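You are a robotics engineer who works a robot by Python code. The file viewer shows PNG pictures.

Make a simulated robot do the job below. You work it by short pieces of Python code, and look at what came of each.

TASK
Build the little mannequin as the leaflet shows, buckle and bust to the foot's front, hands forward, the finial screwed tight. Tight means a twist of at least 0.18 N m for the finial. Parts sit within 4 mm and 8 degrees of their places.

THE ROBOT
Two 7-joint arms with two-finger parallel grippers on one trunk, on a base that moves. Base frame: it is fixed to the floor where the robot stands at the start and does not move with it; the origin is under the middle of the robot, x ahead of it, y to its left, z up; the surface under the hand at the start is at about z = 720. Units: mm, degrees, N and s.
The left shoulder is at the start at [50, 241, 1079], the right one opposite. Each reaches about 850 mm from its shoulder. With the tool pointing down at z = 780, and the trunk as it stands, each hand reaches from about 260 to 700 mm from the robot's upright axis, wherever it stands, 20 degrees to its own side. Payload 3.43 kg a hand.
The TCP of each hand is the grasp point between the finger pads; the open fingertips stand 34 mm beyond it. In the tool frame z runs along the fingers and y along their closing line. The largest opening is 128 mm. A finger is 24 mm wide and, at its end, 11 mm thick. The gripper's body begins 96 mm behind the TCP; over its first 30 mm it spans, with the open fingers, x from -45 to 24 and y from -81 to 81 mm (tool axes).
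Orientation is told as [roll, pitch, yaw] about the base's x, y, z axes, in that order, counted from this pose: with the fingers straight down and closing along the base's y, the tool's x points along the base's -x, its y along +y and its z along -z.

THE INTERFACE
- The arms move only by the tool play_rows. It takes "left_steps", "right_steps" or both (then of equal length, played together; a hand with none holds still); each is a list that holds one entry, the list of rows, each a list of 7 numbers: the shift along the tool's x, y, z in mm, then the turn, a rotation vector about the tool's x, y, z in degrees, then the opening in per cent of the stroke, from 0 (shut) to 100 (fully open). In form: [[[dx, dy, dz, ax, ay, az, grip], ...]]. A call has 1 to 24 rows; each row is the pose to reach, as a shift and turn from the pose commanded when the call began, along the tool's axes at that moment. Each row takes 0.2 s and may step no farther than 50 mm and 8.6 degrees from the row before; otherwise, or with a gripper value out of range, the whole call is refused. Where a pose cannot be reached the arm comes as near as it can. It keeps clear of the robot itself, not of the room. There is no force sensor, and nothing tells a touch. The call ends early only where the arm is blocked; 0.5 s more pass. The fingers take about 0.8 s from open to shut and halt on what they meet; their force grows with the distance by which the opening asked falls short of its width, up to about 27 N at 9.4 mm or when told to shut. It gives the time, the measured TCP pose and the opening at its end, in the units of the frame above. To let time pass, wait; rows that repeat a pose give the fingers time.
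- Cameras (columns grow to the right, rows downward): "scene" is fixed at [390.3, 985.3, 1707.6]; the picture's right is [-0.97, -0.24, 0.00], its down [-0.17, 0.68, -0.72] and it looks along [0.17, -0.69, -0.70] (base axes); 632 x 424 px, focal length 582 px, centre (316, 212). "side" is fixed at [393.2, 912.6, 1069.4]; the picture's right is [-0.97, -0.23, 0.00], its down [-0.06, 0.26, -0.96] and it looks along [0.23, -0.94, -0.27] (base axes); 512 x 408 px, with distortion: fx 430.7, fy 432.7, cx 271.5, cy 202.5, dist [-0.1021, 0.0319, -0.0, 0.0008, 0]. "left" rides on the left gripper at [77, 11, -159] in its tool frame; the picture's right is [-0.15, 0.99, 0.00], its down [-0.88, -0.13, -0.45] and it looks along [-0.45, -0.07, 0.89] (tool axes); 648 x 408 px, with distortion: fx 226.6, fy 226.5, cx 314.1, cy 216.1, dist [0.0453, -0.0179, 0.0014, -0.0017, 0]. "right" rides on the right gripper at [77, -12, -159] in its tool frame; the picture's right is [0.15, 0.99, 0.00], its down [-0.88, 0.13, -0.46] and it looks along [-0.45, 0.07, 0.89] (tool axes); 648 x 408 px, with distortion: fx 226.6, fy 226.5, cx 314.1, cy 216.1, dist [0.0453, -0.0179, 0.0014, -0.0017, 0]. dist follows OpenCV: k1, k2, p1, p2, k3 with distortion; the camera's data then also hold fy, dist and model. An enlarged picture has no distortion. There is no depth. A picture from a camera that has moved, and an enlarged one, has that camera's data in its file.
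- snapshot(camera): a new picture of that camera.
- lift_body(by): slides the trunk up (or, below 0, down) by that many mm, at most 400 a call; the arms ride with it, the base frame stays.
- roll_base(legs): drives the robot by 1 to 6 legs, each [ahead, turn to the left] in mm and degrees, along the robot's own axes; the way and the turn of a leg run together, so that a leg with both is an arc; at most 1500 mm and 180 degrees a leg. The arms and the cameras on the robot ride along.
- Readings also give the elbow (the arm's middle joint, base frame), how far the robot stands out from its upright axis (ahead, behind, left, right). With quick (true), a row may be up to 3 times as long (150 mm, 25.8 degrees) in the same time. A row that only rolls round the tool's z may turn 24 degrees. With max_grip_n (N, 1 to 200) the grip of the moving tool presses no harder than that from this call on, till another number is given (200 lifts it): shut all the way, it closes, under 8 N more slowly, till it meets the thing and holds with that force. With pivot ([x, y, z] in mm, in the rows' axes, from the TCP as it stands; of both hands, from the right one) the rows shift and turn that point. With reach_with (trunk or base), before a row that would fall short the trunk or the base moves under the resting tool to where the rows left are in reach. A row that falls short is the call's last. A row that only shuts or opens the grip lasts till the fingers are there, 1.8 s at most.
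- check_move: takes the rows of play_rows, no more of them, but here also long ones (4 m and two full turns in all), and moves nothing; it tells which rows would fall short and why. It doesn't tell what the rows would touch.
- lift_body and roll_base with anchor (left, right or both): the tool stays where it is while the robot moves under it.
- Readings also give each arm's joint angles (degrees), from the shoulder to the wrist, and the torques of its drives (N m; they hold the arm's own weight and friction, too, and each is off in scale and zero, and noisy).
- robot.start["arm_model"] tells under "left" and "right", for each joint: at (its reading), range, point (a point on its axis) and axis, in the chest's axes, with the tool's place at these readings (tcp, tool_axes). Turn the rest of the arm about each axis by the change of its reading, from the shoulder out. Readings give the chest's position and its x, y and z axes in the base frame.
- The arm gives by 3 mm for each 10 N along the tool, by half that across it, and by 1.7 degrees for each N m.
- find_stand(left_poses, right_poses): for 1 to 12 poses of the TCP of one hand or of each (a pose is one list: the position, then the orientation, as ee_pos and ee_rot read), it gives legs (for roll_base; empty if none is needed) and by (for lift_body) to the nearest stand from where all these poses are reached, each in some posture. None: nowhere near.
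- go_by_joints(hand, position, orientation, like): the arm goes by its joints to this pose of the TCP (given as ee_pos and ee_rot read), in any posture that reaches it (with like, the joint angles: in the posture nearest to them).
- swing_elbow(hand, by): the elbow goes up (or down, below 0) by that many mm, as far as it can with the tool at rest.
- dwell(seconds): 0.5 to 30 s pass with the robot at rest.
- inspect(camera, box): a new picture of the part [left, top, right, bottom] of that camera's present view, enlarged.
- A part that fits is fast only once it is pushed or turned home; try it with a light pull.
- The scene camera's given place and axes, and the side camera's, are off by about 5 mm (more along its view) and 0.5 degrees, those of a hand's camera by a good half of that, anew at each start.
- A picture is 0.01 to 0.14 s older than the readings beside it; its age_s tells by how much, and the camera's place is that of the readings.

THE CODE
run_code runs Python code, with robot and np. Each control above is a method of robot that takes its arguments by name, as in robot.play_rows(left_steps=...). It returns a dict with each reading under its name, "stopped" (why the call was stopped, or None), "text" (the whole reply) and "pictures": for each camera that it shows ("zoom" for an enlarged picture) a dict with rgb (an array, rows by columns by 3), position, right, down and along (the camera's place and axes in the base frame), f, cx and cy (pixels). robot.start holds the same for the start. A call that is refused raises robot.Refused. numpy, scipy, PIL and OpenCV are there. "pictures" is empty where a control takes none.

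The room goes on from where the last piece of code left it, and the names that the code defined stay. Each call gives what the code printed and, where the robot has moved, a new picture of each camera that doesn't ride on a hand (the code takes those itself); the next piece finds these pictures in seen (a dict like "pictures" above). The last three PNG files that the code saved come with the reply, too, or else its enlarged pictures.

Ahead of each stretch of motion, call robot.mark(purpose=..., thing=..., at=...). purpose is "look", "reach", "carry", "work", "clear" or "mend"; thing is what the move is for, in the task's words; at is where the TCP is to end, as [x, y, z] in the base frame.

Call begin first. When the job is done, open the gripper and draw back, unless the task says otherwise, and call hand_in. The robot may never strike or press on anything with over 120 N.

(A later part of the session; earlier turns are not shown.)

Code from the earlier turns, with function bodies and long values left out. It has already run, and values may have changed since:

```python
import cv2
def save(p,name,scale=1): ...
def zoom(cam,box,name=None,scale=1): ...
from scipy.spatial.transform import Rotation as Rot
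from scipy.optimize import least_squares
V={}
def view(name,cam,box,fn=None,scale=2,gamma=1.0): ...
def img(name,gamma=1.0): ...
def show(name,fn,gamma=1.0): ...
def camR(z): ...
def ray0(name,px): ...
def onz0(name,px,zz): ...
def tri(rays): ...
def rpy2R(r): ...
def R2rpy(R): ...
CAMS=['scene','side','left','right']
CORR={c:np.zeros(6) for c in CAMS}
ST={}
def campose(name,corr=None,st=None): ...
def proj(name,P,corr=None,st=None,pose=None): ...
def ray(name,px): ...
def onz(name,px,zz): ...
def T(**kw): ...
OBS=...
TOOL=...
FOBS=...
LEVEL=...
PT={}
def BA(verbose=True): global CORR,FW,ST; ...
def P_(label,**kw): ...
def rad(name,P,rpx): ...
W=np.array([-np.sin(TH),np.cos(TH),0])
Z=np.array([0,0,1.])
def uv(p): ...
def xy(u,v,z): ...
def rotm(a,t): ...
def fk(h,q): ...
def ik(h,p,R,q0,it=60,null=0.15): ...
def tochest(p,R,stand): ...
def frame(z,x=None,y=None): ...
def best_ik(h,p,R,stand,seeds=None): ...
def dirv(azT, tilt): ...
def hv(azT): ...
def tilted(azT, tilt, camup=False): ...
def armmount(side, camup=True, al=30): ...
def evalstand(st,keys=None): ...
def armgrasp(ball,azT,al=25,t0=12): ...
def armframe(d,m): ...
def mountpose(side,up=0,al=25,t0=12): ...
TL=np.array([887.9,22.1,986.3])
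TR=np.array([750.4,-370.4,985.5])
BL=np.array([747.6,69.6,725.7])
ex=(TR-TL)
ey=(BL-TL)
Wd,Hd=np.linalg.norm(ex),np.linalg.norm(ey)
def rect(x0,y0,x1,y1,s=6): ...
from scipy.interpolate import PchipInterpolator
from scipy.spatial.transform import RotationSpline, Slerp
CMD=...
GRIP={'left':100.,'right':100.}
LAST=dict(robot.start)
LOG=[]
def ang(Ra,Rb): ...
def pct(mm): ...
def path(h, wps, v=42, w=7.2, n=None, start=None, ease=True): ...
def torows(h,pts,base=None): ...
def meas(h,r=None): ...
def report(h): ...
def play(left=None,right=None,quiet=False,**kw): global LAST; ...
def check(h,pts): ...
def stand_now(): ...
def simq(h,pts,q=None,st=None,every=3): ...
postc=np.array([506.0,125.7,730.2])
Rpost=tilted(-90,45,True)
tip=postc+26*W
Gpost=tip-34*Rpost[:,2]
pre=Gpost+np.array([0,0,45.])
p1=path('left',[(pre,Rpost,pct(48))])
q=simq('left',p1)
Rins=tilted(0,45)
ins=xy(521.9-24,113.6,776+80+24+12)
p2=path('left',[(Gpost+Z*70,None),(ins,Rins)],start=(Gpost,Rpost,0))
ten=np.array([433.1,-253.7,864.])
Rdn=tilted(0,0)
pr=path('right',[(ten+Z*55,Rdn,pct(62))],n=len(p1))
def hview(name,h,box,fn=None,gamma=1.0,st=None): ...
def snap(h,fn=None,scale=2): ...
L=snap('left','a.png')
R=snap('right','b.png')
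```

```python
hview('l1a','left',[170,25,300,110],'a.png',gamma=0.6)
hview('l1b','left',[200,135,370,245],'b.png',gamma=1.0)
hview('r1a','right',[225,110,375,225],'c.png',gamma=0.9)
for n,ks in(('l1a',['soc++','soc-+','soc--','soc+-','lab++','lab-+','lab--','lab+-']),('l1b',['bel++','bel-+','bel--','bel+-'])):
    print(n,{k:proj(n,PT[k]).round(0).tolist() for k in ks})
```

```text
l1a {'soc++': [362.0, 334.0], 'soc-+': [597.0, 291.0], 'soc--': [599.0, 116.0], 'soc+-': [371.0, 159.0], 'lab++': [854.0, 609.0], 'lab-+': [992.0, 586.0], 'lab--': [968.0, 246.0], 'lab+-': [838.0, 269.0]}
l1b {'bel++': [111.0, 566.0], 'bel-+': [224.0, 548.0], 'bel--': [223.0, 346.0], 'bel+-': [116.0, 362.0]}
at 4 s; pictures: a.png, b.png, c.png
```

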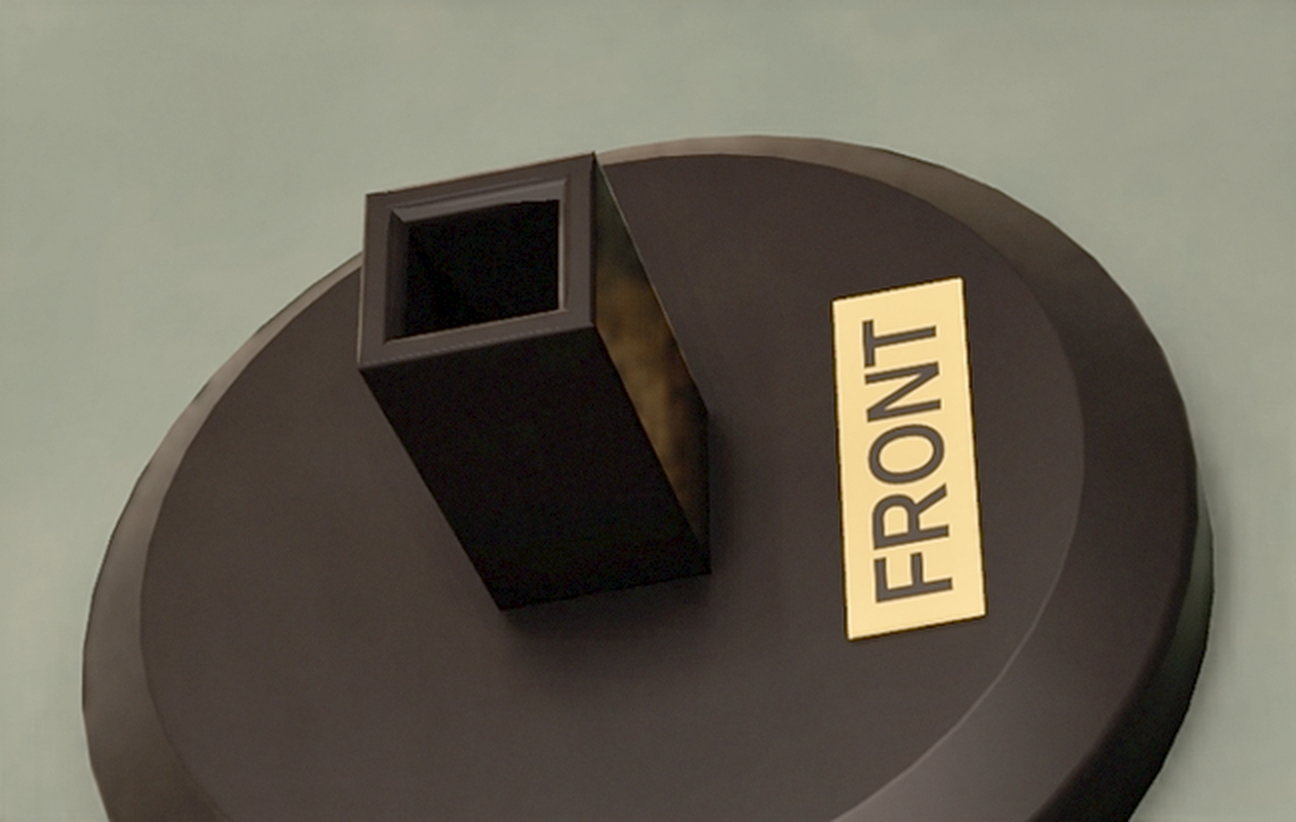

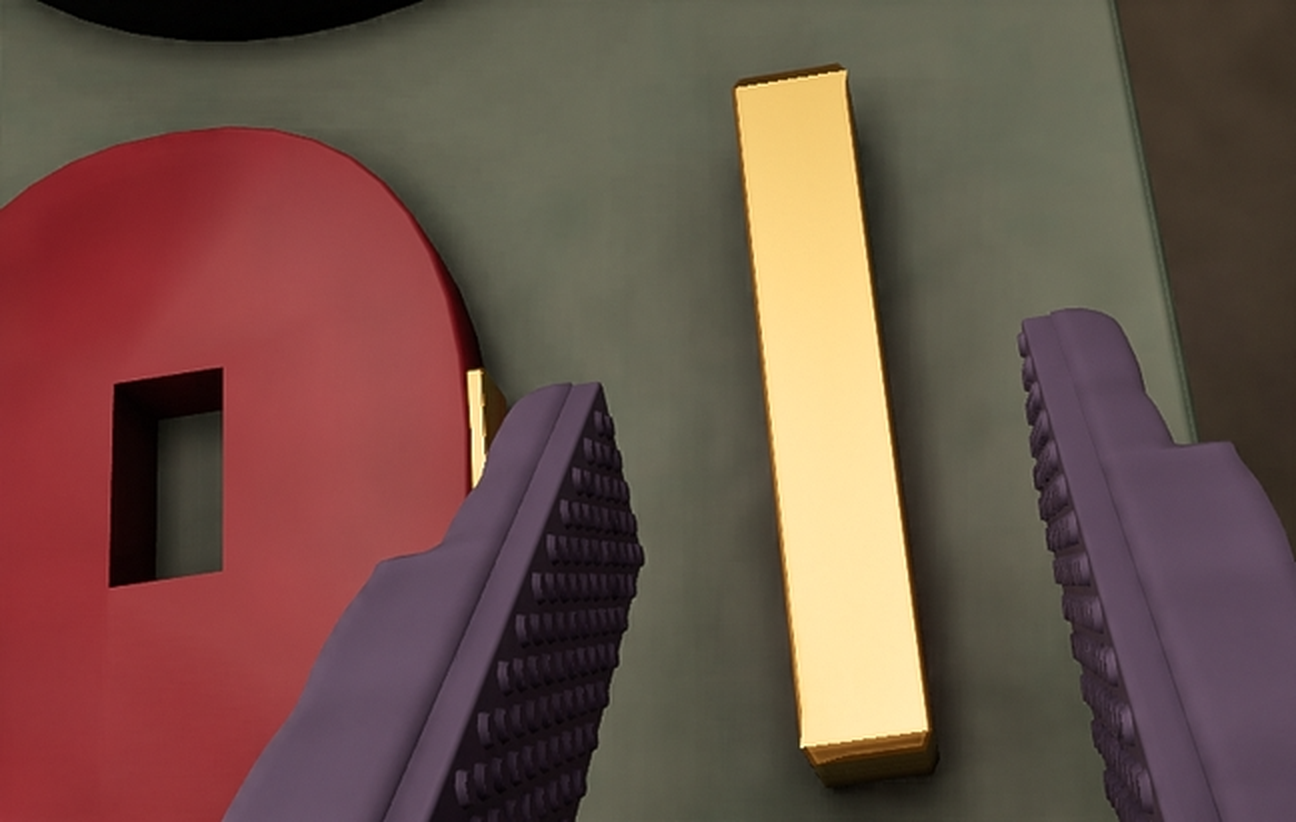

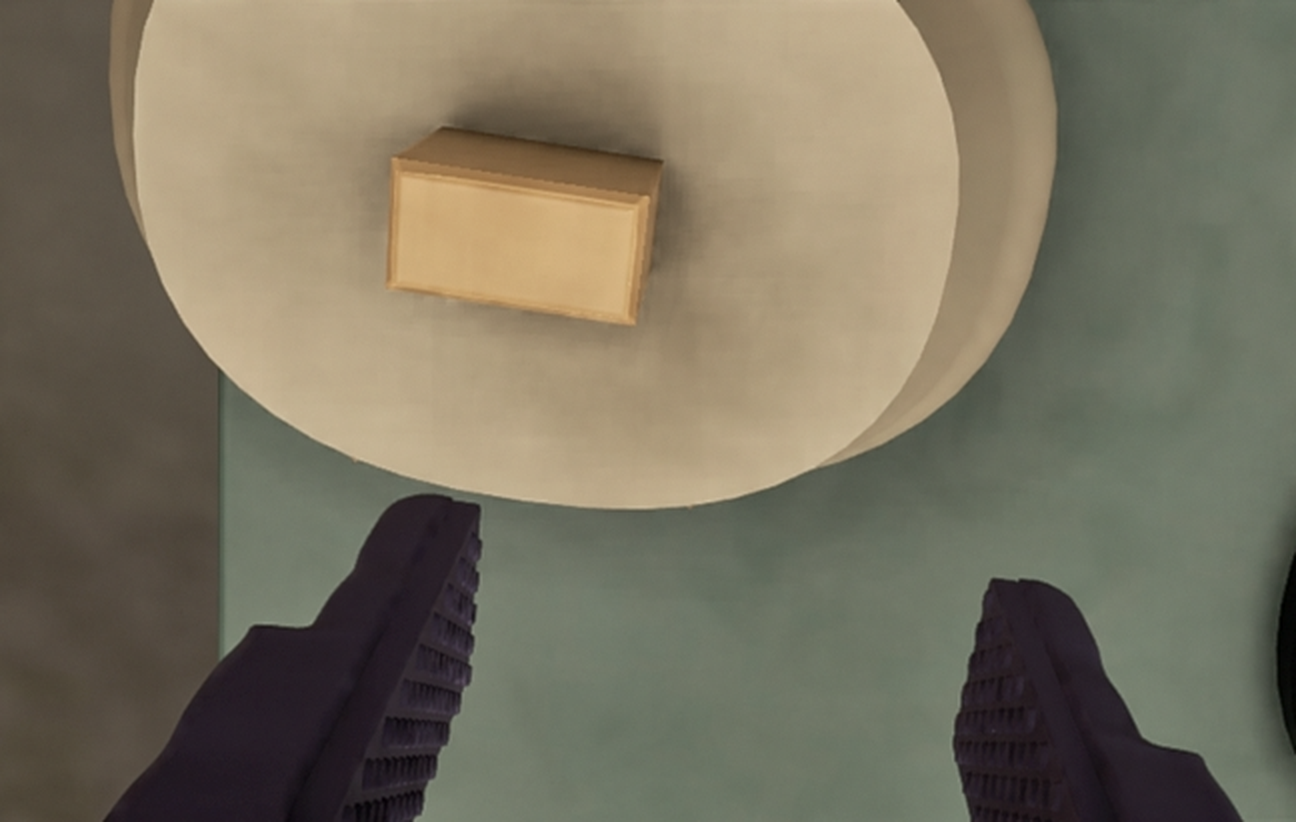

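```python
hview('r1b','right',[415,140,585,250],'a.png',gamma=0.6)
view('d1','side',[255,195,345,280],'b.png',gamma=0.6)
view('s1','scene',[385,55,465,135],'c.png',gamma=0.7)
print({k:proj('r1b',PT[k]).round(0).tolist() for k in PT if k[:3] in('soc','lab','bel')})
```

```text
{'lab++': [448.0, 319.0], 'lab-+': [490.0, 232.0], 'lab--': [202.0, 189.0], 'lab+-': [165.0, 277.0], 'soc++': [372.0, 591.0], 'soc-+': [437.0, 458.0], 'soc--': [295.0, 437.0], 'soc+-': [234.0, 571.0], 'bel++': [950.0, 642.0], 'bel-+': [994.0, 575.0], 'bel--': [857.0, 557.0], 'bel+-': [815.0, 624.0]}
at 4 s; pictures: a.png, b.png, c.png
```

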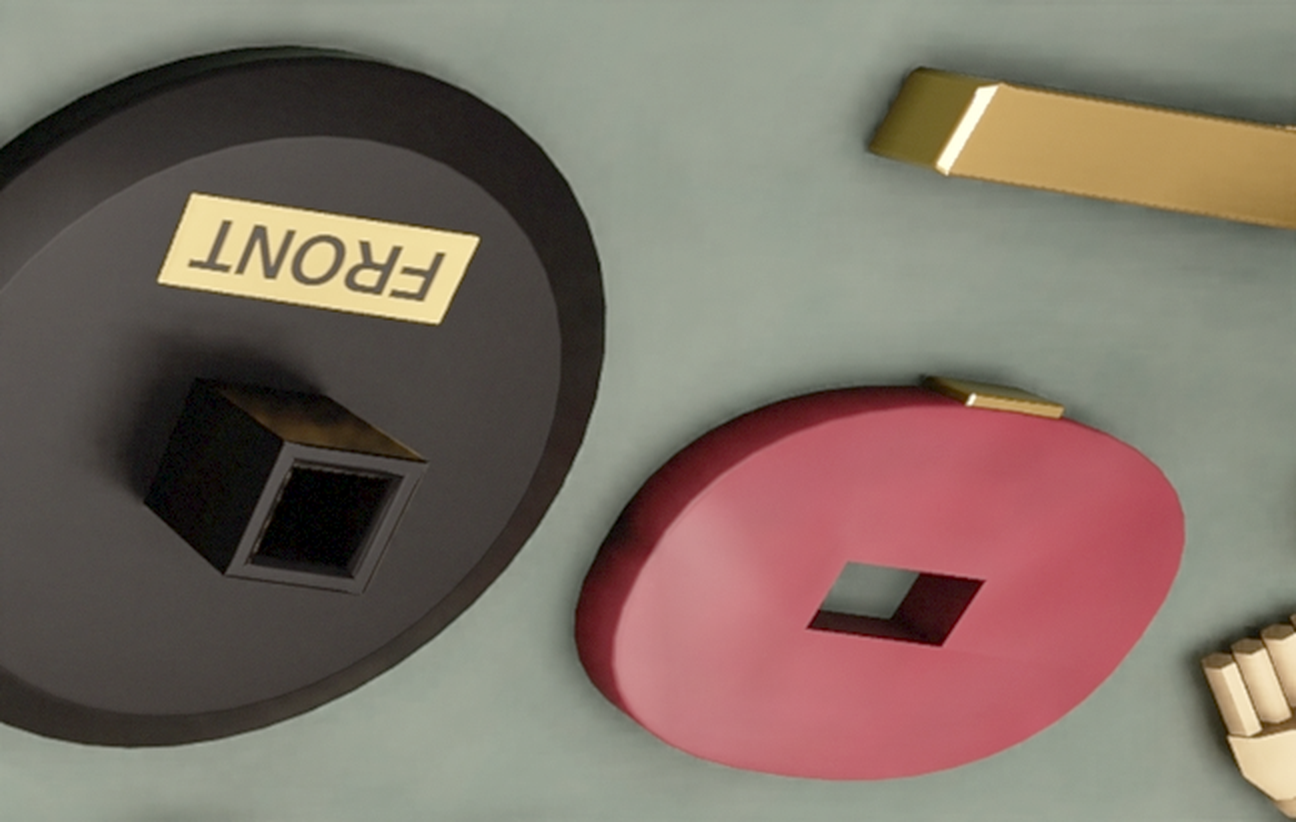

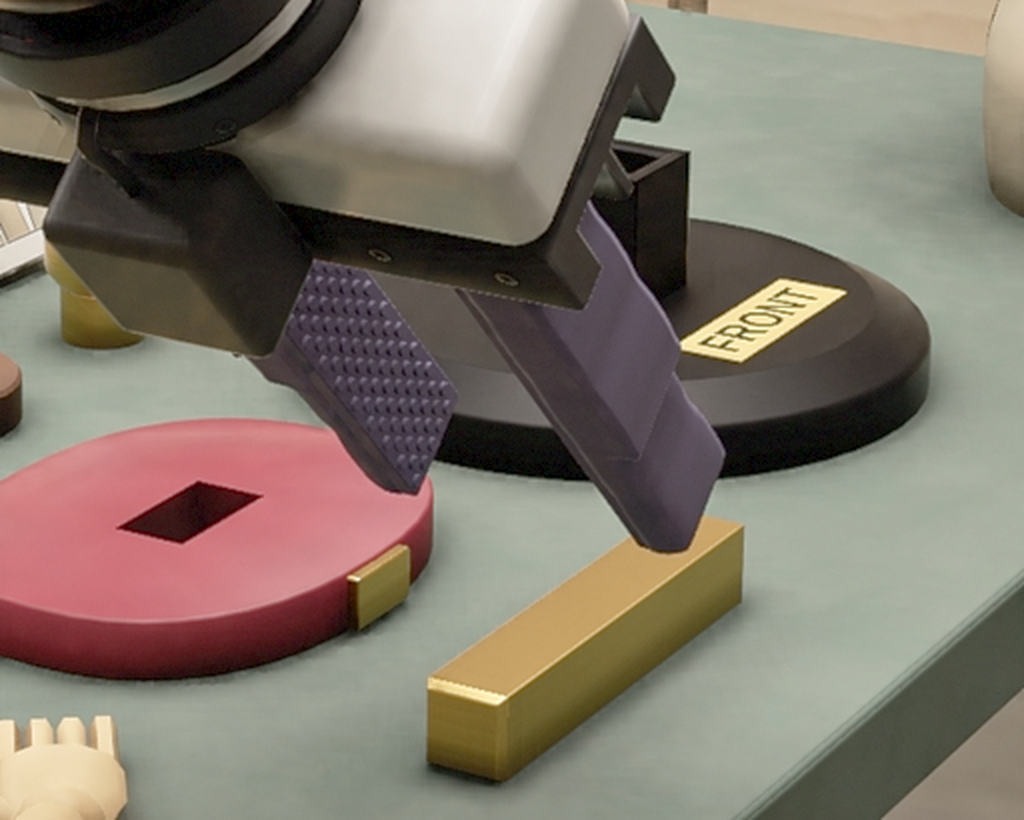

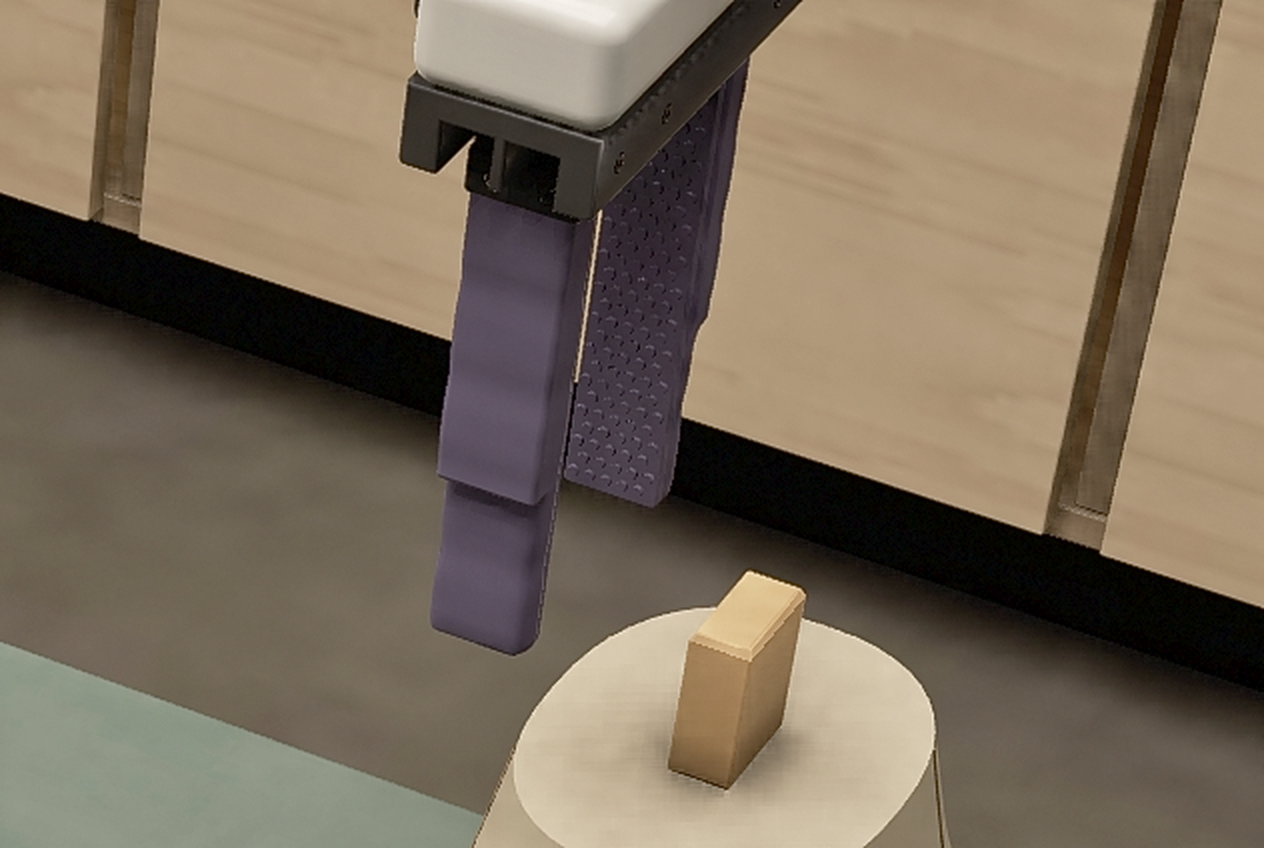

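```python
new={'soc++':dict(l1a=(358,367),r1b=(361,595)),'soc-+':dict(l1a=(595,326),r1b=(428,462)),'soc--':dict(l1a=(595,151),r1b=(285,441)),'soc+-':dict(l1a=(366,194),r1b=(224,575)),
'lab++':dict(l1a=(848,639),r1b=(439,324)),'lab-+':dict(l1a=(986,615),r1b=(480,236)),'lab--':dict(l1a=(962,278),r1b=(192,193)),'lab+-':dict(l1a=(832,300),r1b=(157,282)),
'bel++':dict(l1b=(108,588),r1b=(941,646)),'bel-+':dict(l1b=(222,571),r1b=(986,579)),'bel--':dict(l1b=(223,367),r1b=(847,561)),'bel+-':dict(l1b=(114,384),r1b=(806,628))}
for k in new: OBS[k].update(new[k])
view('d1h','side',[335,150,410,225],'a.png')
OBS['t2b-+']=dict(r1a=(663,160),s1=(726,790))
OBS['t2b--']=dict(r1a=(444,126),s1=(782,726))
OBS['t2t-+']=dict(r1a=(651,195),s1=(750,661))
OBS['t2t++']=dict(r1a=(636,325),s1=(688,642))
OBS['t2t--']=dict(r1a=(391,157),s1=(806,596))
sl,sr=V['l1a']['st'],V['r1a']['st']
def tool_from(h,wc=0.5):
    p,R=meas(h); Rm=Slerp([0,1],Rot.from_matrix([R,CMD[h][1]]))(0.3).as_matrix()
    return wc*CMD[h][0]+(1-wc)*p,Rm
TOOL[sl]=tool_from('left'); TOOL[sr]=tool_from('right')
for n in('l0F','l1a','r0Foot','r1a'):
    p,R=TOOL[V[n]['st']]; z=V[n]; print(n,R.T@(z['position']-p),np.round(np.degrees(Rot.from_matrix(R.T@camR(z)).as_rotvec()),2).tolist())
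BA()
```

```text
l0F [  77.    10.9 -159.4] [-19.91, -23.15, 96.47]
l1a [  77.5   11.5 -158.8] [-20.16, -23.3, 96.33]
r0Foot [  76.   -11.3 -158.1] [-22.31, -19.23, 79.97]
r1a [  76.1  -11.  -157.3] [-22.32, -19.23, 80.05]
  fres r0Foot right0 -1 64 [-2.8  3.8]
  fres r0Hip right0 1 -64 [ 4.8 -0.2]
  fres l0F left0 -1 -64 [4.4 2.8]
  fres l0F left0 1 64 [-3.  -1.9]
  fres dFing left0 -1 -64 [ 1.9 -3.2]
  fres dFing left0 1 72 [-3.2  0.3]
cost 31.734011204970713 293
scene [-0.08, 0.05, 0.07, -1.65, 0.0, -10.05]
side [-0.02, -0.04, 0.18, 1.78, -4.01, -0.0]
left [-0.04, 0.15, 0.28, 4.17, 0.5, 6.08]
right [0.08, -0.02, -0.17, 2.56, -2.95, 2.54]
left0 [-0.03, -0.03, -0.01, 0.2, -0.15, -0.11]
left@4.1 [-0.04, 0.02, -0.04, -0.2, -0.23, 0.25]
right0 [-0.03, -0.01, 0.0, -0.07, -0.04, -0.15]
right@4.1 [0.01, 0.02, 0.02, 0.08, 0.41, -0.1]
fw [11.9 34.5 12.1]
lab++ [510.6 -22.6 739.4] [0.6 0.6 0.9]
lab-+ [493.3 -16.7 739.4] [0.6 0.6 0.9]
lab-- [473.9 -73.6 739.4] [0.5 0.6 0.9]
lab+- [491.1 -79.7 739.4] [0.6 0.6 0.9]
soc++ [550.2 -52.9 773.7] [0.6 0.6 0.9]
soc-+ [522.9 -43.4 773.7] [0.6 0.6 0.9]
soc-- [513.5 -70.6 773.9] [0.6 0.6 0.9]
soc+- [540.8 -80.  773.8] [0.6 0.6 0.9]
bel++ [614.4 103.4 733.2] [0.8 0.7 1. ]
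bel-+ [597.9 108.9 733.2] [0.7 0.7 1. ]
bel-- [587.3  77.4 733.3] [0.7 0.7 1. ]
bel+- [603.6  71.9 733.3] [0.7 0.7 1. ]
tab-- [ 296.4 -322.7  717.8] [0.7 1.3 1.4]
tab-+ [573.  487.5 717.8] [1.1 1.3 1.4]
tenb-+ [ 431.5 -237.6  824.3] [0.6 0.8 1. ]
tenb++ [ 446.8 -242.2  824.3] [0.6 1.9 1.4]
pin [897.9 192.1 943.9] [1.7 1.6 1.5]
shL [922.8 285.2 848.1] [1.8 1.6 1.7]
shR [874.3  96.7 869.2] [1.6 1.6 1.5]
t2b-+ [ 383.3 -253.6  823.7] [0.5 0.7 1.1]
t2b-- [ 373.  -283.5  823.4] [0.6 0.8 1.2]
t2t-+ [ 383.  -253.3  861.5] [0.5 0.7 1.1]
t2t++ [ 398.2 -258.6  860.9] [0.5 0.7 1.1]
t2t-- [ 372.8 -283.7  861.3] [0.5 0.8 1.1]
at 4 s; pictures: a.png
```

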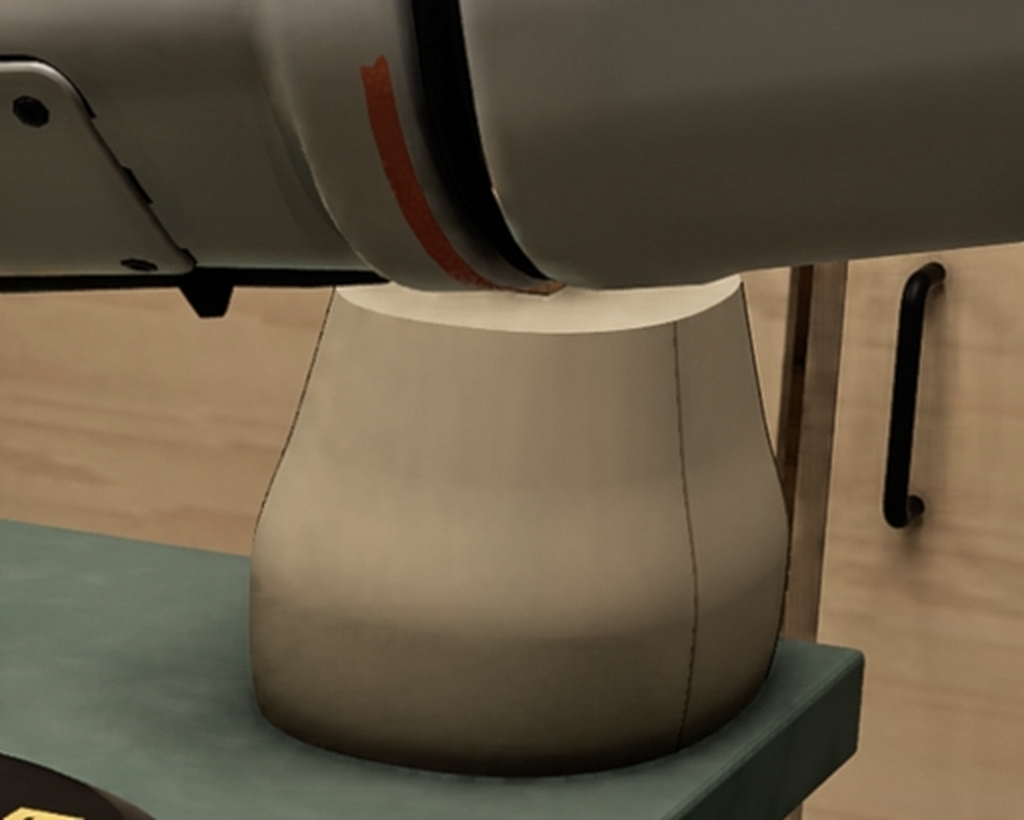

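```python
for k in ['tenb-+','tenb++']: pass
# (view, station, xsign, ysign, half opening, outer?, px)
FO=[(v,s,sx,np.sign(y),64.0,abs(y)==72,px) for v,s,(sx,y,zz),px in FOBS]
FO+=[('r1a',sr,1,-1,31.0,False,(480,503)),('r1a',sr,1,1,31.0,False,(990,578)),('l1b',sl,1,-1,24.0,False,(601,382)),('l1b',sl,1,1,24.0,False,(1022,319)),
('s1',sr,-1,-1,31.0,False,(563,477)),('s1',sr,1,-1,31.0,False,(660,511)),('d1',sl,1,-1,24.0,False,(459,394)),('d1',sl,-1,-1,24.0,False,(419,497))]
ZPRI=[('lab++',740.3,1.5)]
def BA(verbose=True,show=None):
    global CORR,ST,FW
    names=list(OBS); sts=sorted({V[v]['st'] for o in OBS.values() for v in o if V[v].get('st')}|{f[1] for f in FO})
    x0=np.concatenate([np.concatenate([CORR[c] for c in CAMS]),np.concatenate([ST.get(s,np.zeros(6)) for s in sts]),[12,34,11,0.7,0,0],np.concatenate([T(**OBS[n])[0] for n in names])])
    def un(x):
        corr={c:x[6*i:6*i+6] for i,c in enumerate(CAMS)}; k=24
        st={s:x[k+6*i:k+6*i+6] for i,s in enumerate(sts)}; k+=6*len(sts)
        fw=x[k:k+6]; k+=6
        return corr,st,fw,{n:x[k+3*i:k+3*i+3] for i,n in enumerate(names)}
    def res(x,rep=False):
        corr,st,fw,P=un(x); r=[]; cache={}
        def cp(v):
            if v not in cache: cache[v]=campose(v,corr,st)
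            return cache[v]
        for n in names:
            for v,px in OBS[n].items():
                e=proj(v,P[n],pose=cp(v))-px; r+=list(e/1.5)
                if rep and np.abs(e).max()>3: print('  res',n,v,e)
        for v,s,sx,sy,ho,outer,px in FO:
            h='left' if s[0]=='l' else 'right'
            own=V[v].get('st')==s
            q=np.array([sx*(fw[0]-(fw[4] if own else 0)),sy*(ho+(fw[2] if outer else fw[3])),fw[1]-(fw[5] if own else 0)])
            if own:
                p,R=toolfromcam(V[v]); e=proj(v,p+R@q,pose=campose(v,corr,{}))-px; sg=3
            else:
                p,R=TOOL[s]; e=proj(v,p+R@q+0.5*st[s][3:],pose=cp(v))-px; sg=3.5
            r+=list(e/sg)
            if rep and np.abs(e).max()>3: print('  fres',v,s,sx,sy,e)
        for c in CAMS:
            k=1 if c in('scene','side') else 0.6
            r+=list(corr[c][:3]/(0.4*k))+list(corr[c][3:]/(np.array([4,4,8])*k))
        for s in sts: r+=list(st[s][:3]/0.08)+list(st[s][3:]/0.6)
        r+=list((fw-[12,34,11,0.7,0.3,0.3])/[0.5,0.6,2,0.6,0.5,0.5])
        for g in LEVEL:
            zs=np.array([P[n][2] for n in g]); r+=list((zs-zs.mean())/0.3)
        for n,zz,sg in ZPRI: r.append((P[n][2]-zz)/sg)
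        return np.array(r)
    s=least_squares(res,x0,loss='soft_l1',f_scale=2.0)
    CORR,ST,FW,P=un(s.x); PT.update(P)
    if verbose:
        res(s.x,True); print('cost',s.cost,len(s.fun))
        for c in CAMS: print(c,np.round(CORR[c],2).tolist())
        for k in ST: print(k,np.round(ST[k],2).tolist())
        print('fw',FW)
        for n in (show or names): print(n,P[n],uv(P[n]))
MOUNT={'left':(np.array([77.2,11.2,-159.0]),Rot.from_rotvec(np.radians([-20.0,-23.2,96.42])).as_matrix()),
       'right':(np.array([76.5,-11.5,-158.5]),Rot.from_rotvec(np.radians([-22.31,-19.23,80.0])).as_matrix())}
def toolfromcam(z):
    t,Rm=MOUNT[z['cam']]; R=camR(z)@Rm.T; return np.array(z['position'])-R@t,R
LEVEL+=[['tenb-+','tenb++','t2b-+','t2b--'],['t2t-+','t2t++','t2t--']]
BA(show=['soc++','soc--','lab++','bel++','bel--','tab--','tab-+','t2t++','t2t--','t2t-+','t2b-+','pin'])
sock=np.mean([PT['soc'+k] for k in('++','-+','--','+-')],0); print('sock',uv(sock))
pc=[P_('post '+k,l1b=a,sBelt=b,l0Foot=c) for k,a,b,c in[('--',(848,70),(1073,385),(777,248)),('-+',(928,730),(808,725),(1152,309)),('++',(801,747),(733,686),(1138,358)),('+-',(735,87),(997,355),(769,304))]]
print([uv(p) for p in pc],uv(np.mean(pc,0)))
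print('tool left',uv(toolfromcam(V['l1a'])[0]),'cmd',uv(CMD['left'][0]))
print('tool right',uv(toolfromcam(V['r1a'])[0]),'cmd',uv(CMD['right'][0]))
```

```text
fres d1 left@4.1 1 -1 [ 0.4 -3.4]
  fres d1 left@4.1 -1 -1 [-3.1  0.4]
cost 27.76755711759269 320
scene [0.02, 0.03, 0.11, -2.07, 1.81, -12.86]
side [0.07, -0.02, 0.26, 0.63, -3.66, -1.62]
left [-0.06, 0.22, 0.27, 3.61, 0.95, 3.86]
right [0.03, -0.03, -0.18, 2.99, -2.32, 1.02]
left0 [0.01, -0.04, 0.02, 0.27, 0.04, 0.1]
left@4.1 [-0.05, -0.0, -0.03, -0.18, -0.28, 0.04]
right0 [-0.04, -0.0, -0.0, -0.13, -0.27, 0.23]
right@4.1 [0.01, -0.01, 0.02, 0.19, 0.23, -0.25]
fw [12.2 34.2 11.6  0.8  0.5  0.4]
soc++ [551.  -52.6 775. ] [538.3 128.7 775. ]
soc-- [514.2 -70.2 775.1] [509.2 100.1 775.1]
lab++ [511.3 -22.2 740.5] [491.  144.6 740.5]
bel++ [615.3 104.1 734.4] [548.5 297.8 734.4]
bel-- [588.2  78.  734.5] [531.2 264.3 734.5]
tab-- [ 296.7 -323.   719. ] [ 385.4 -209.5  719. ]
tab-+ [573.8 488.9 718.9] [384.5 648.4 718.9]
t2t++ [ 398.6 -258.4  862.6] [ 460.8 -115.3  862.6]
t2t-- [ 373.2 -283.6  862.7] [ 444.9 -147.4  862.7]
t2t-+ [ 383.4 -253.2  862.7] [ 444.7 -115.4  862.7]
t2b-+ [ 383.7 -253.4  825.2] [ 445.1 -115.5  825.2]
pin [898.7 193.2 945.6] [787.7 473.9 945.6]
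sock [523.7 114.4 775. ]
post -- [481.8  79.8 737.8] err [0.5 0.5 0.1]
post -+ [516.8 179.7 737.8] err [0.8 0.7 0.5]
post ++ [532.9 174.1 737.9] err [0.6 0.3 0.3]
post +- [498.6  74.7 738.2] err [0.7 0.8 0.5]
[array([430. , 231.6, 737.8]), array([430.7, 337.4, 737.8]), array([447.7, 337.3, 737.9]), array([447.6, 232.1, 738.2])] [439.  284.6 737.9]
tool left [437.2 333.4 799.1] cmd [438.  332.9 800.3]
tool right [492.2 -99.5 917.4] cmd [491.9 -99.7 919. ]
at 4 s; pictures: none, as the robot has not moved
```

```python
ZT=720.
G=xy(439.7,334.1,756.1)
robot.mark(purpose='reach',thing='post',at=G.tolist())
pts=path('left',[(G,None)],v=20); pts+=[(G,pts[-1][1],0.)]
r=play(left=pts)
hview('l2','left',[240,130,400,270],'a.png')
view('d2','side',[265,215,345,285],'b.png',gamma=0.7)
print(uv(toolfromcam(V['l2'])[0]))
```

```text
left uv [438.4 334.3 755.7] meas-cmd(uvz) [-1.3  0.2 -0.4] rot [-0.1, 0.21, 0.09] open 17.0 q [70.8, 36.7, -85.1, 55.8, -53.1, 79.7, -99.3] tq [15.58, 2.03, 5.52, 0.0, 0.72, 0.08, 0.04] elbow [295.7, 409.0, 998.7]
clock 6.2 chest [0.2, -0.4, 1082.1]
[437.1 333.8 754.9]
at 6 s; pictures: scene, side, a.png, b.png
```

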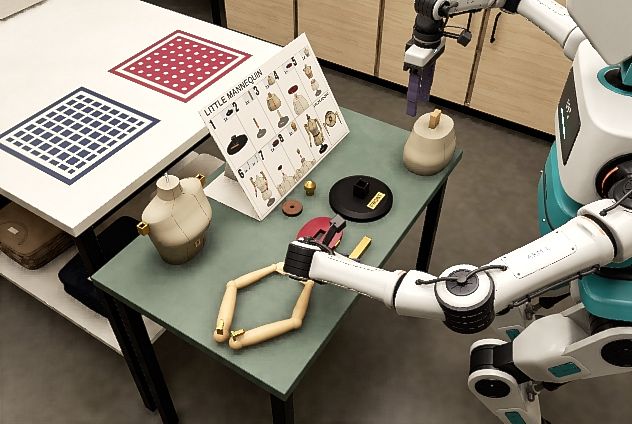

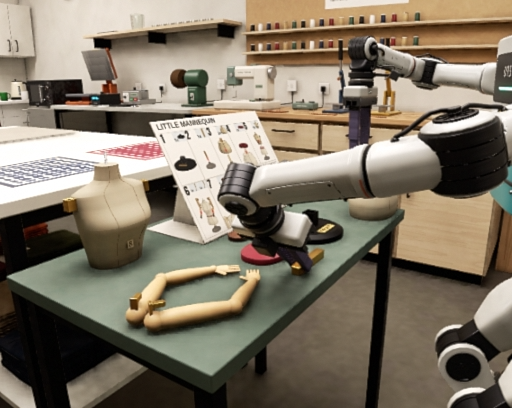

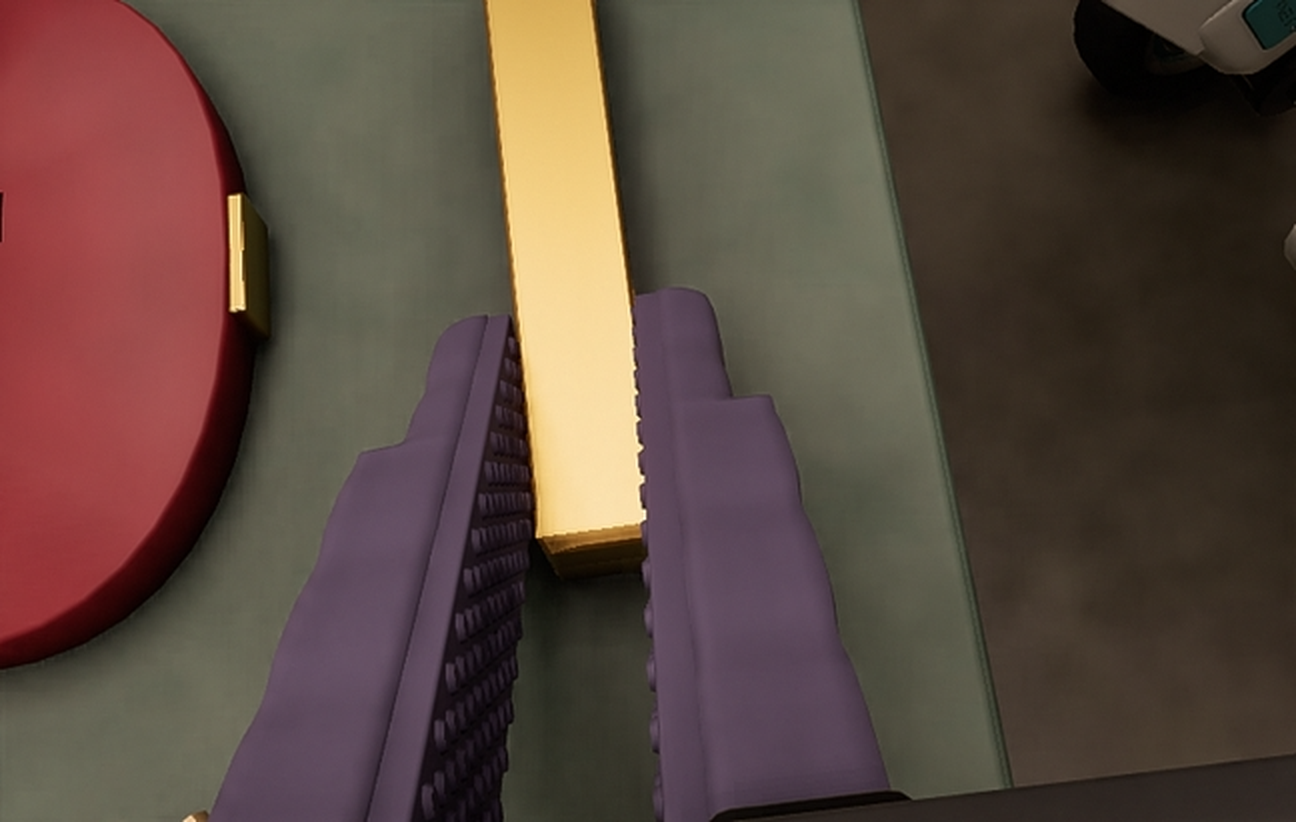

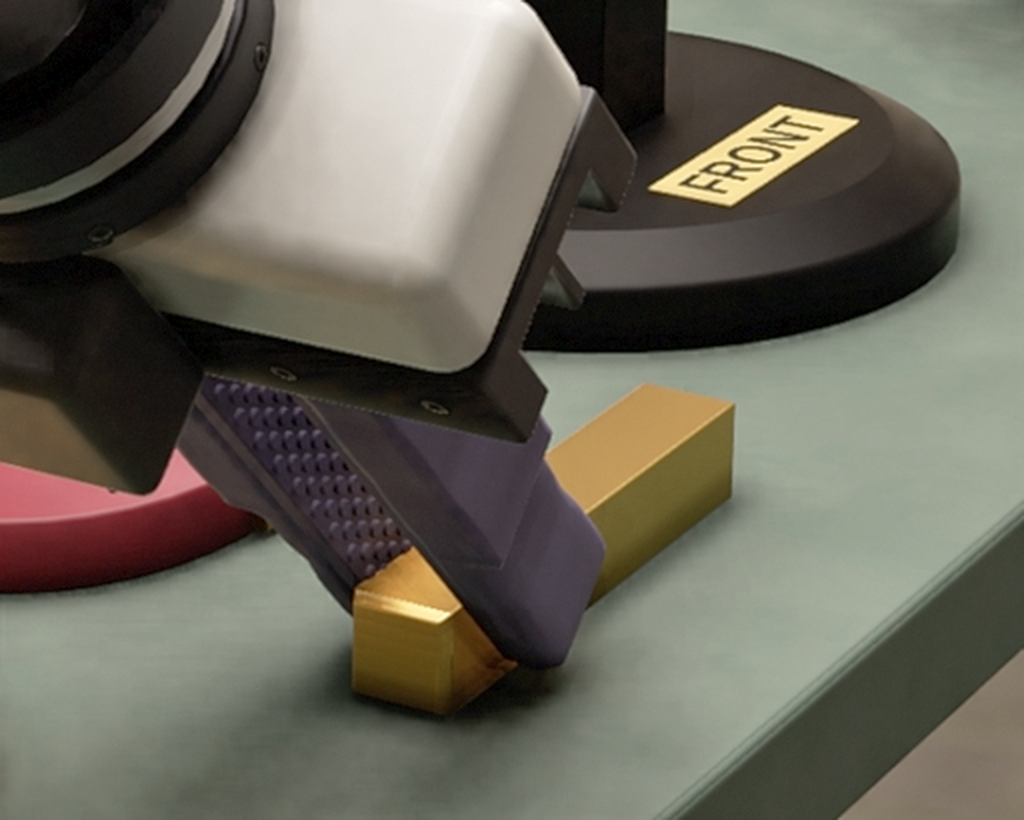

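```python
tp=xy(438,334.1,755.2)
POSTB=Rpost.T@(xy(438,230.6,729)-tp); print(POSTB)
Rins=tilted(0,45)
hov=sock+Z*9-Rins@POSTB+xy(1,0,1)
pts=path('left',[(G+xy(3,-12,55),Slerp([0,1],Rot.from_matrix([Rpost,Rins]))(0.06).as_matrix()),(hov+xy(-10,45,22),Slerp([0,1],Rot.from_matrix([Rpost,Rins]))(0.75).as_matrix()),(hov,Rins)])
for p,R,g in pts: print(uv(p),uv(p+R@POSTB))
check('left',pts)
```

```text
[54.7  0.  91.7]
[440.5 330.9 774.4] [438.9 228.  746.1]
[442.4 323.4 808.5] [437.6 222.  775.4]
[445.3 312.2 825.9] [436.  214.  785.1]
[448.7 300.  840.8] [435.7 205.7 792.4]
[452.5 286.6 854.3] [436.7 197.1 798.3]
[456.7 272.3 866.4] [438.9 188.3 803. ]
[461.  257.4 877. ] [442.2 179.5 806.5]
[465.5 242.1 886.2] [446.6 170.8 808.9]
[469.9 226.6 893.9] [452.  162.4 810.5]
[474.3 211.3 900.1] [458.3 154.5 811.2]
[478.6 196.4 904.9] [465.2 147.2 811.1]
[482.5 182.2 908.2] [472.8 140.6 810.4]
[486.1 168.9 910.1] [480.8 135.  809. ]
[489.2 156.7 910.4] [489.1 130.3 807. ]
[491.9 145.4 908.3] [497.6 126.3 803.4]
[494.4 134.6 903.5] [506.4 122.4 798.2]
[496.5 124.4 896.8] [515.5 118.5 791.9]
[498.  117.4 891.1] [521.9 115.7 787.1]
[498.5 114.4 888.5] [524.7 114.4 785. ]
every row is in reach
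at 6 s; pictures: scene, side
```

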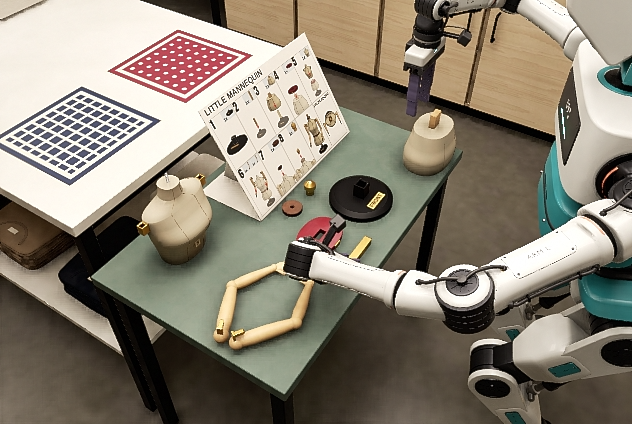

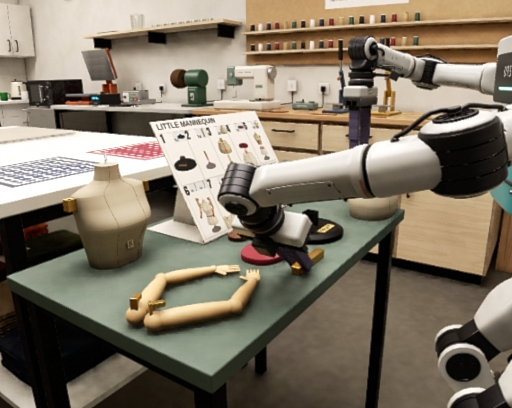

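```python
robot.mark(purpose='carry',thing='post',at=(hov-Z*44).tolist())
r=play(left=pts)
def box(cam,P,w,h=None,name='_full'):
    # box in the present full picture around world point P
    if cam in('scene','side'): z=robot.start['pictures'][cam]
    else: z=snap(cam)
    V['_b']=dict(z,cam=cam,scale=1,st=None); V['_b'].pop('R',None)
    p,R=campose('_b'); q=(np.asarray(P,float)-p)@R
    d=z.get('dist'); d=np.zeros(5) if d is None else np.array(d,float)
    K=np.array([[z['f'],0,z['cx']],[0,z.get('fy',z['f']),z['cy']],[0,0,1.]])
    px=cv2.projectPoints(q.reshape(1,3),np.zeros(3),np.zeros(3),K,d)[0].ravel()
    H,Wd=z['rgb'].shape[:2]; h=h or w*H/Wd
    x0=np.clip(px[0]-w/2,0,Wd-w); y0=np.clip(px[1]-h/2,0,H-h)
    return [x0,y0,x0+w,y0+h]
def look(name,cam,P,w,fn=None,gamma=0.8):
    b=box(cam,P,w)
    return hview(name,cam,b,fn,gamma) if cam in('left','right') else view(name,cam,b,fn,gamma=gamma)
look('l3','left',sock+Z*25,130,'a.png',0.6); look('d3','side',sock+Z*50,85,'b.png',0.6); look('s3','scene',sock+Z*45,105,'c.png',0.6)
print(uv(toolfromcam(V['l3'])[0]))
```

```text
left uv [499.3 114.7 887.8] meas-cmd(uvz) [ 0.7  0.3 -0.7] rot [-0.35, -0.1, 0.05] open 17.0 q [102.6, 12.8, -106.6, 109.5, -130.3, 67.4, -88.0] tq [13.74, 0.54, 7.07, -2.12, -0.86, -0.04, -0.05] elbow [351.8, 289.2, 1140.8]
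clock 10.5 chest [-1.0, -0.2, 1077.3]
[499.2 115.1 887.3]
at 10 s; pictures: scene, side, a.png, b.png, c.png
```

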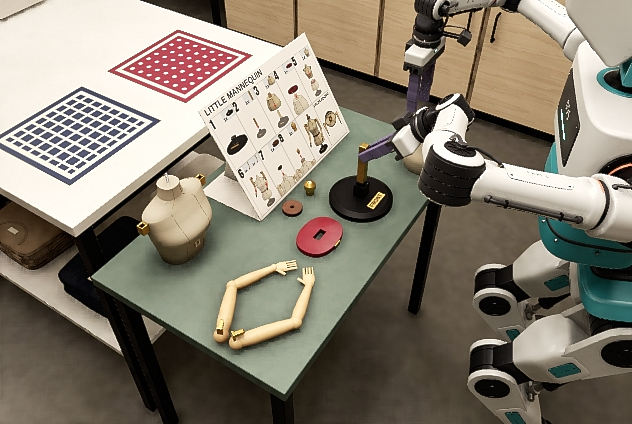

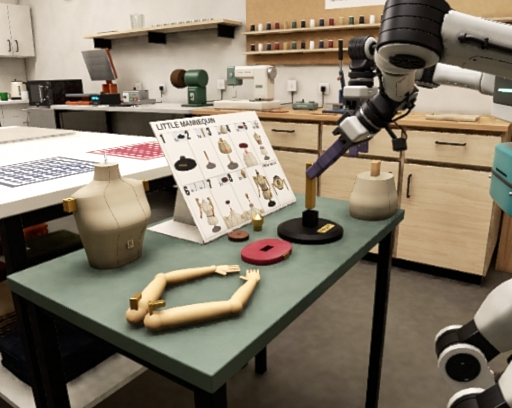

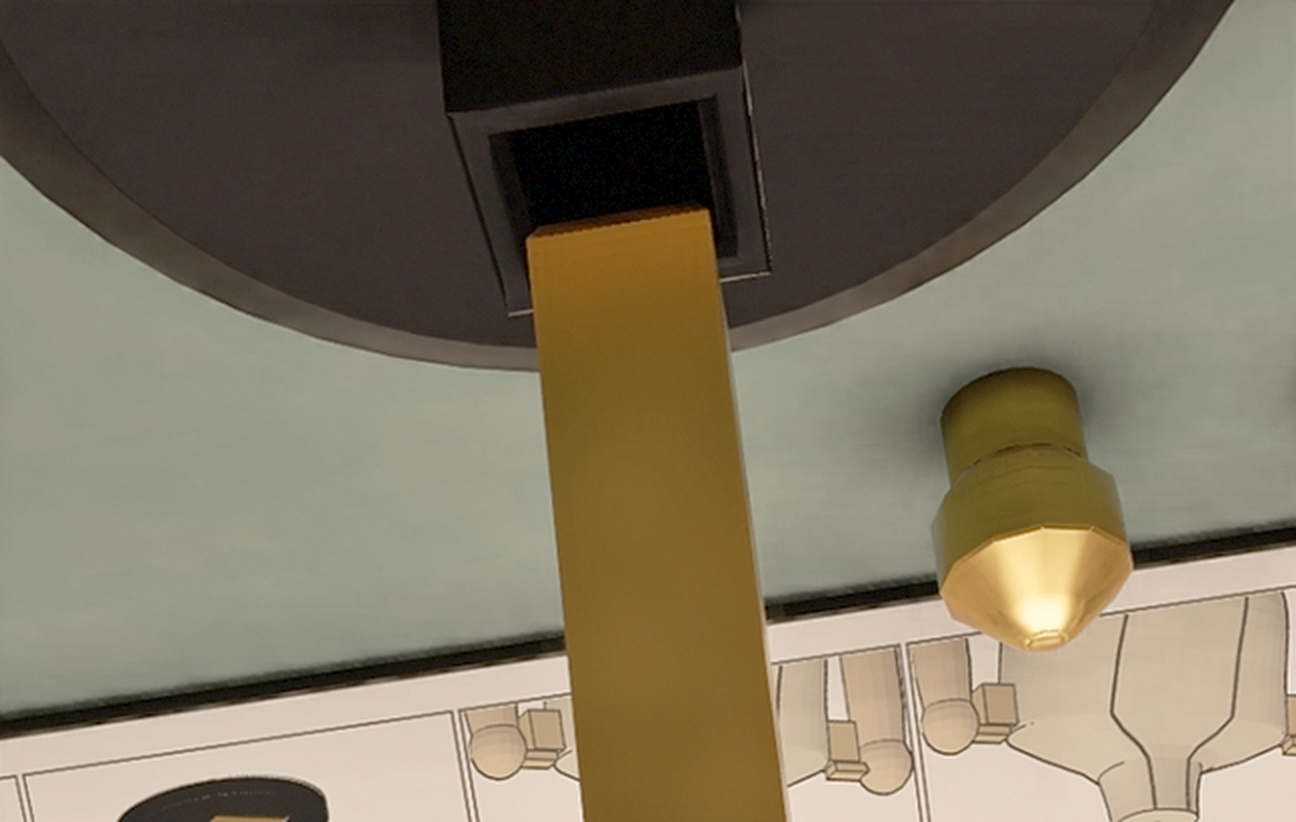

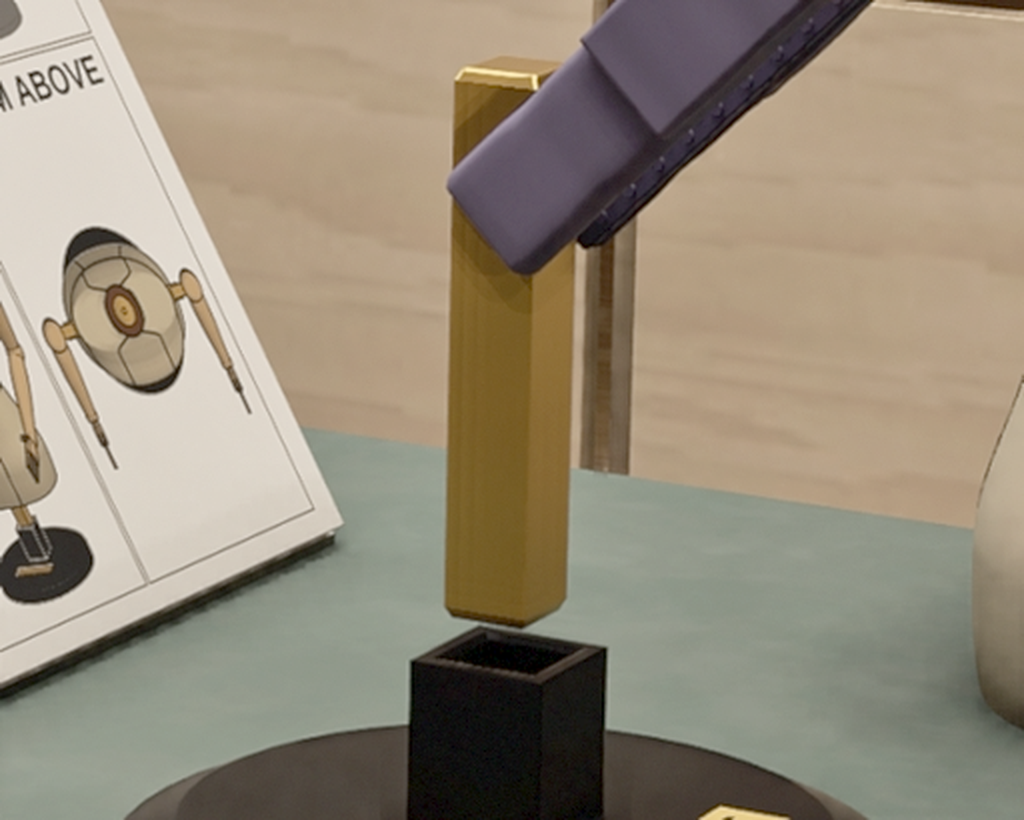

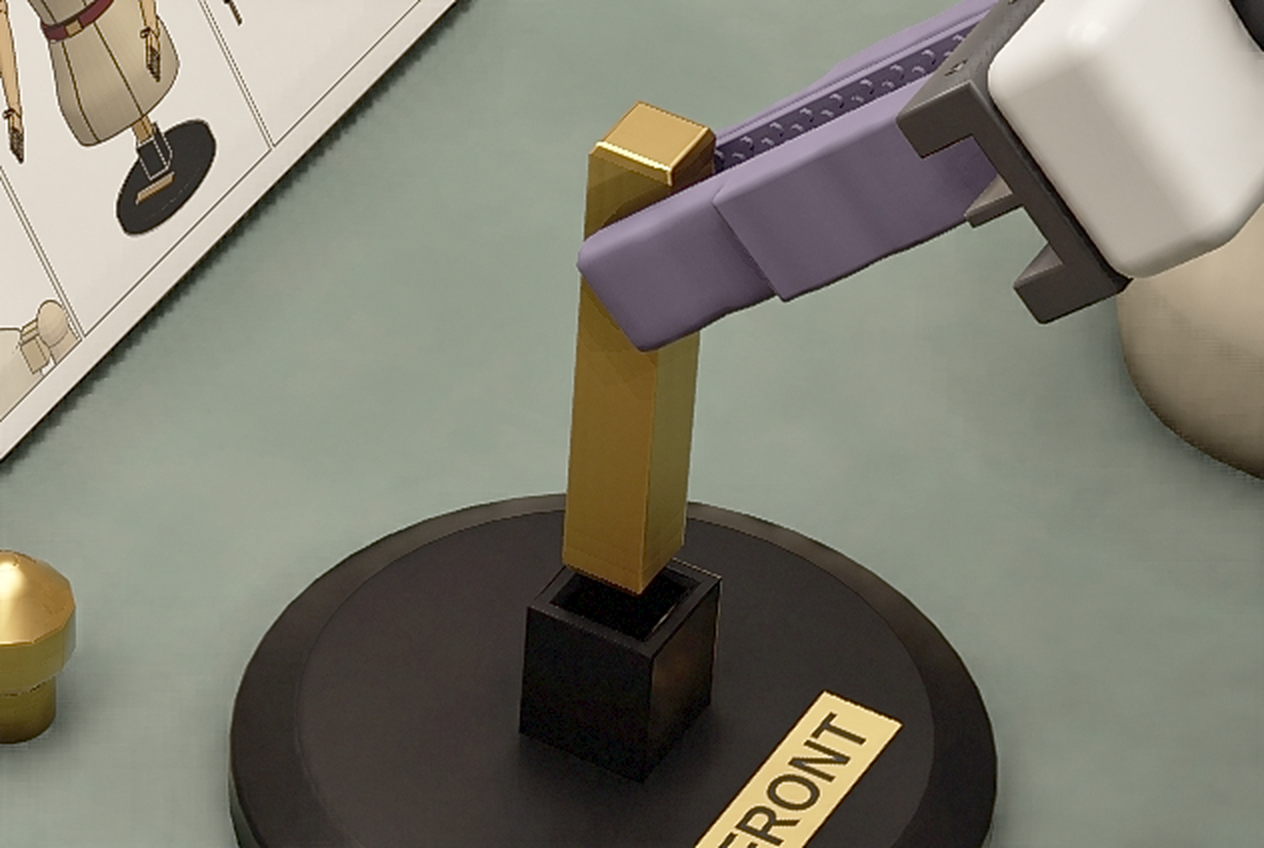

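```python
def Q(label,**kw):
    p,e=T(**kw); print(label,uv(p),'err',e); return p
Q('soc-+',l3=(743,60),d3=(542,684),s3=(650,657)); Q('soc--',l3=(447,112),d3=(607,647),s3=(721,578)); Q('soc++',l3=(771,274),d3=(411,661),s3=(528,608))
Q('post-+',l3=(711,208),d3=(527,622),s3=(640,592)); Q('post--',l3=(526,238),d3=(567,599),s3=(684,544)); Q('post++',d3=(444,608),s3=(562,561))
Q('posttop-+',d3=(538,91),s3=(671,186));Q('posttop++',d3=(455,81),s3=(589,156))
```

```text
soc-+ [509.7 128.6 774.7] err [0.4 0.2 0.5]
soc-- [509.6  99.8 774.8] err [0.2 0.2 0.1]
soc++ [538.4 128.6 774.8] err [0.1 0.1 0.2]
post-+ [515.8 123.6 785.4] err [0.2 0.2 0.4]
post-- [515.9 105.5 785.3] err [0.1 0.2 0.1]
post++ [534.3 123.  785. ] err [0. 0.]
posttop-+ [514.9 125.3 890.8] err [0. 0.]
posttop++ [532.4 126.  891.1] err [0.1 0.1]
at 10 s; pictures: none, as the robot has not moved
```

```python
h0=CMD['left'][0].copy()
a=h0+xy(-0.9,-0.2,-4); 
pts=path('left',[(a,None),(a-Z*43,None)],v=8)
robot.mark(purpose='work',thing='post',at=(a-Z*43).tolist())
r=play(left=pts)
look('d4','side',sock+Z*20,85,'a.png',0.6); look('l4','left',sock,130,'b.png',0.6)
print(uv(toolfromcam(V['l4'])[0]),uv(CMD['left'][0]))
print(proj('d4',[xy(515,123.2,z) for z in(847,850)]),proj('d4',PT['soc-+']))
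```

```text
left uv [497.3 112.9 845.1] meas-cmd(uvz) [-0.4 -1.4  3.6] rot [0.14, -0.1, -0.06] open 17.0 q [97.8, 11.3, -110.2, 108.2, -137.0, 66.5, -84.7] tq [11.46, 1.14, 3.85, -1.2, -0.13, -0.16, 0.03] elbow [356.6, 281.5, 1113.6]
clock 12.3 chest [-0.7, -0.1, 1079.4]
[497.1 114.8 846. ] [497.6 114.2 841.5]
[[538.1 169.6]
 [538.4 154.4]] [542.7 540.2]
at 12 s; pictures: scene, side, a.png, b.png
```

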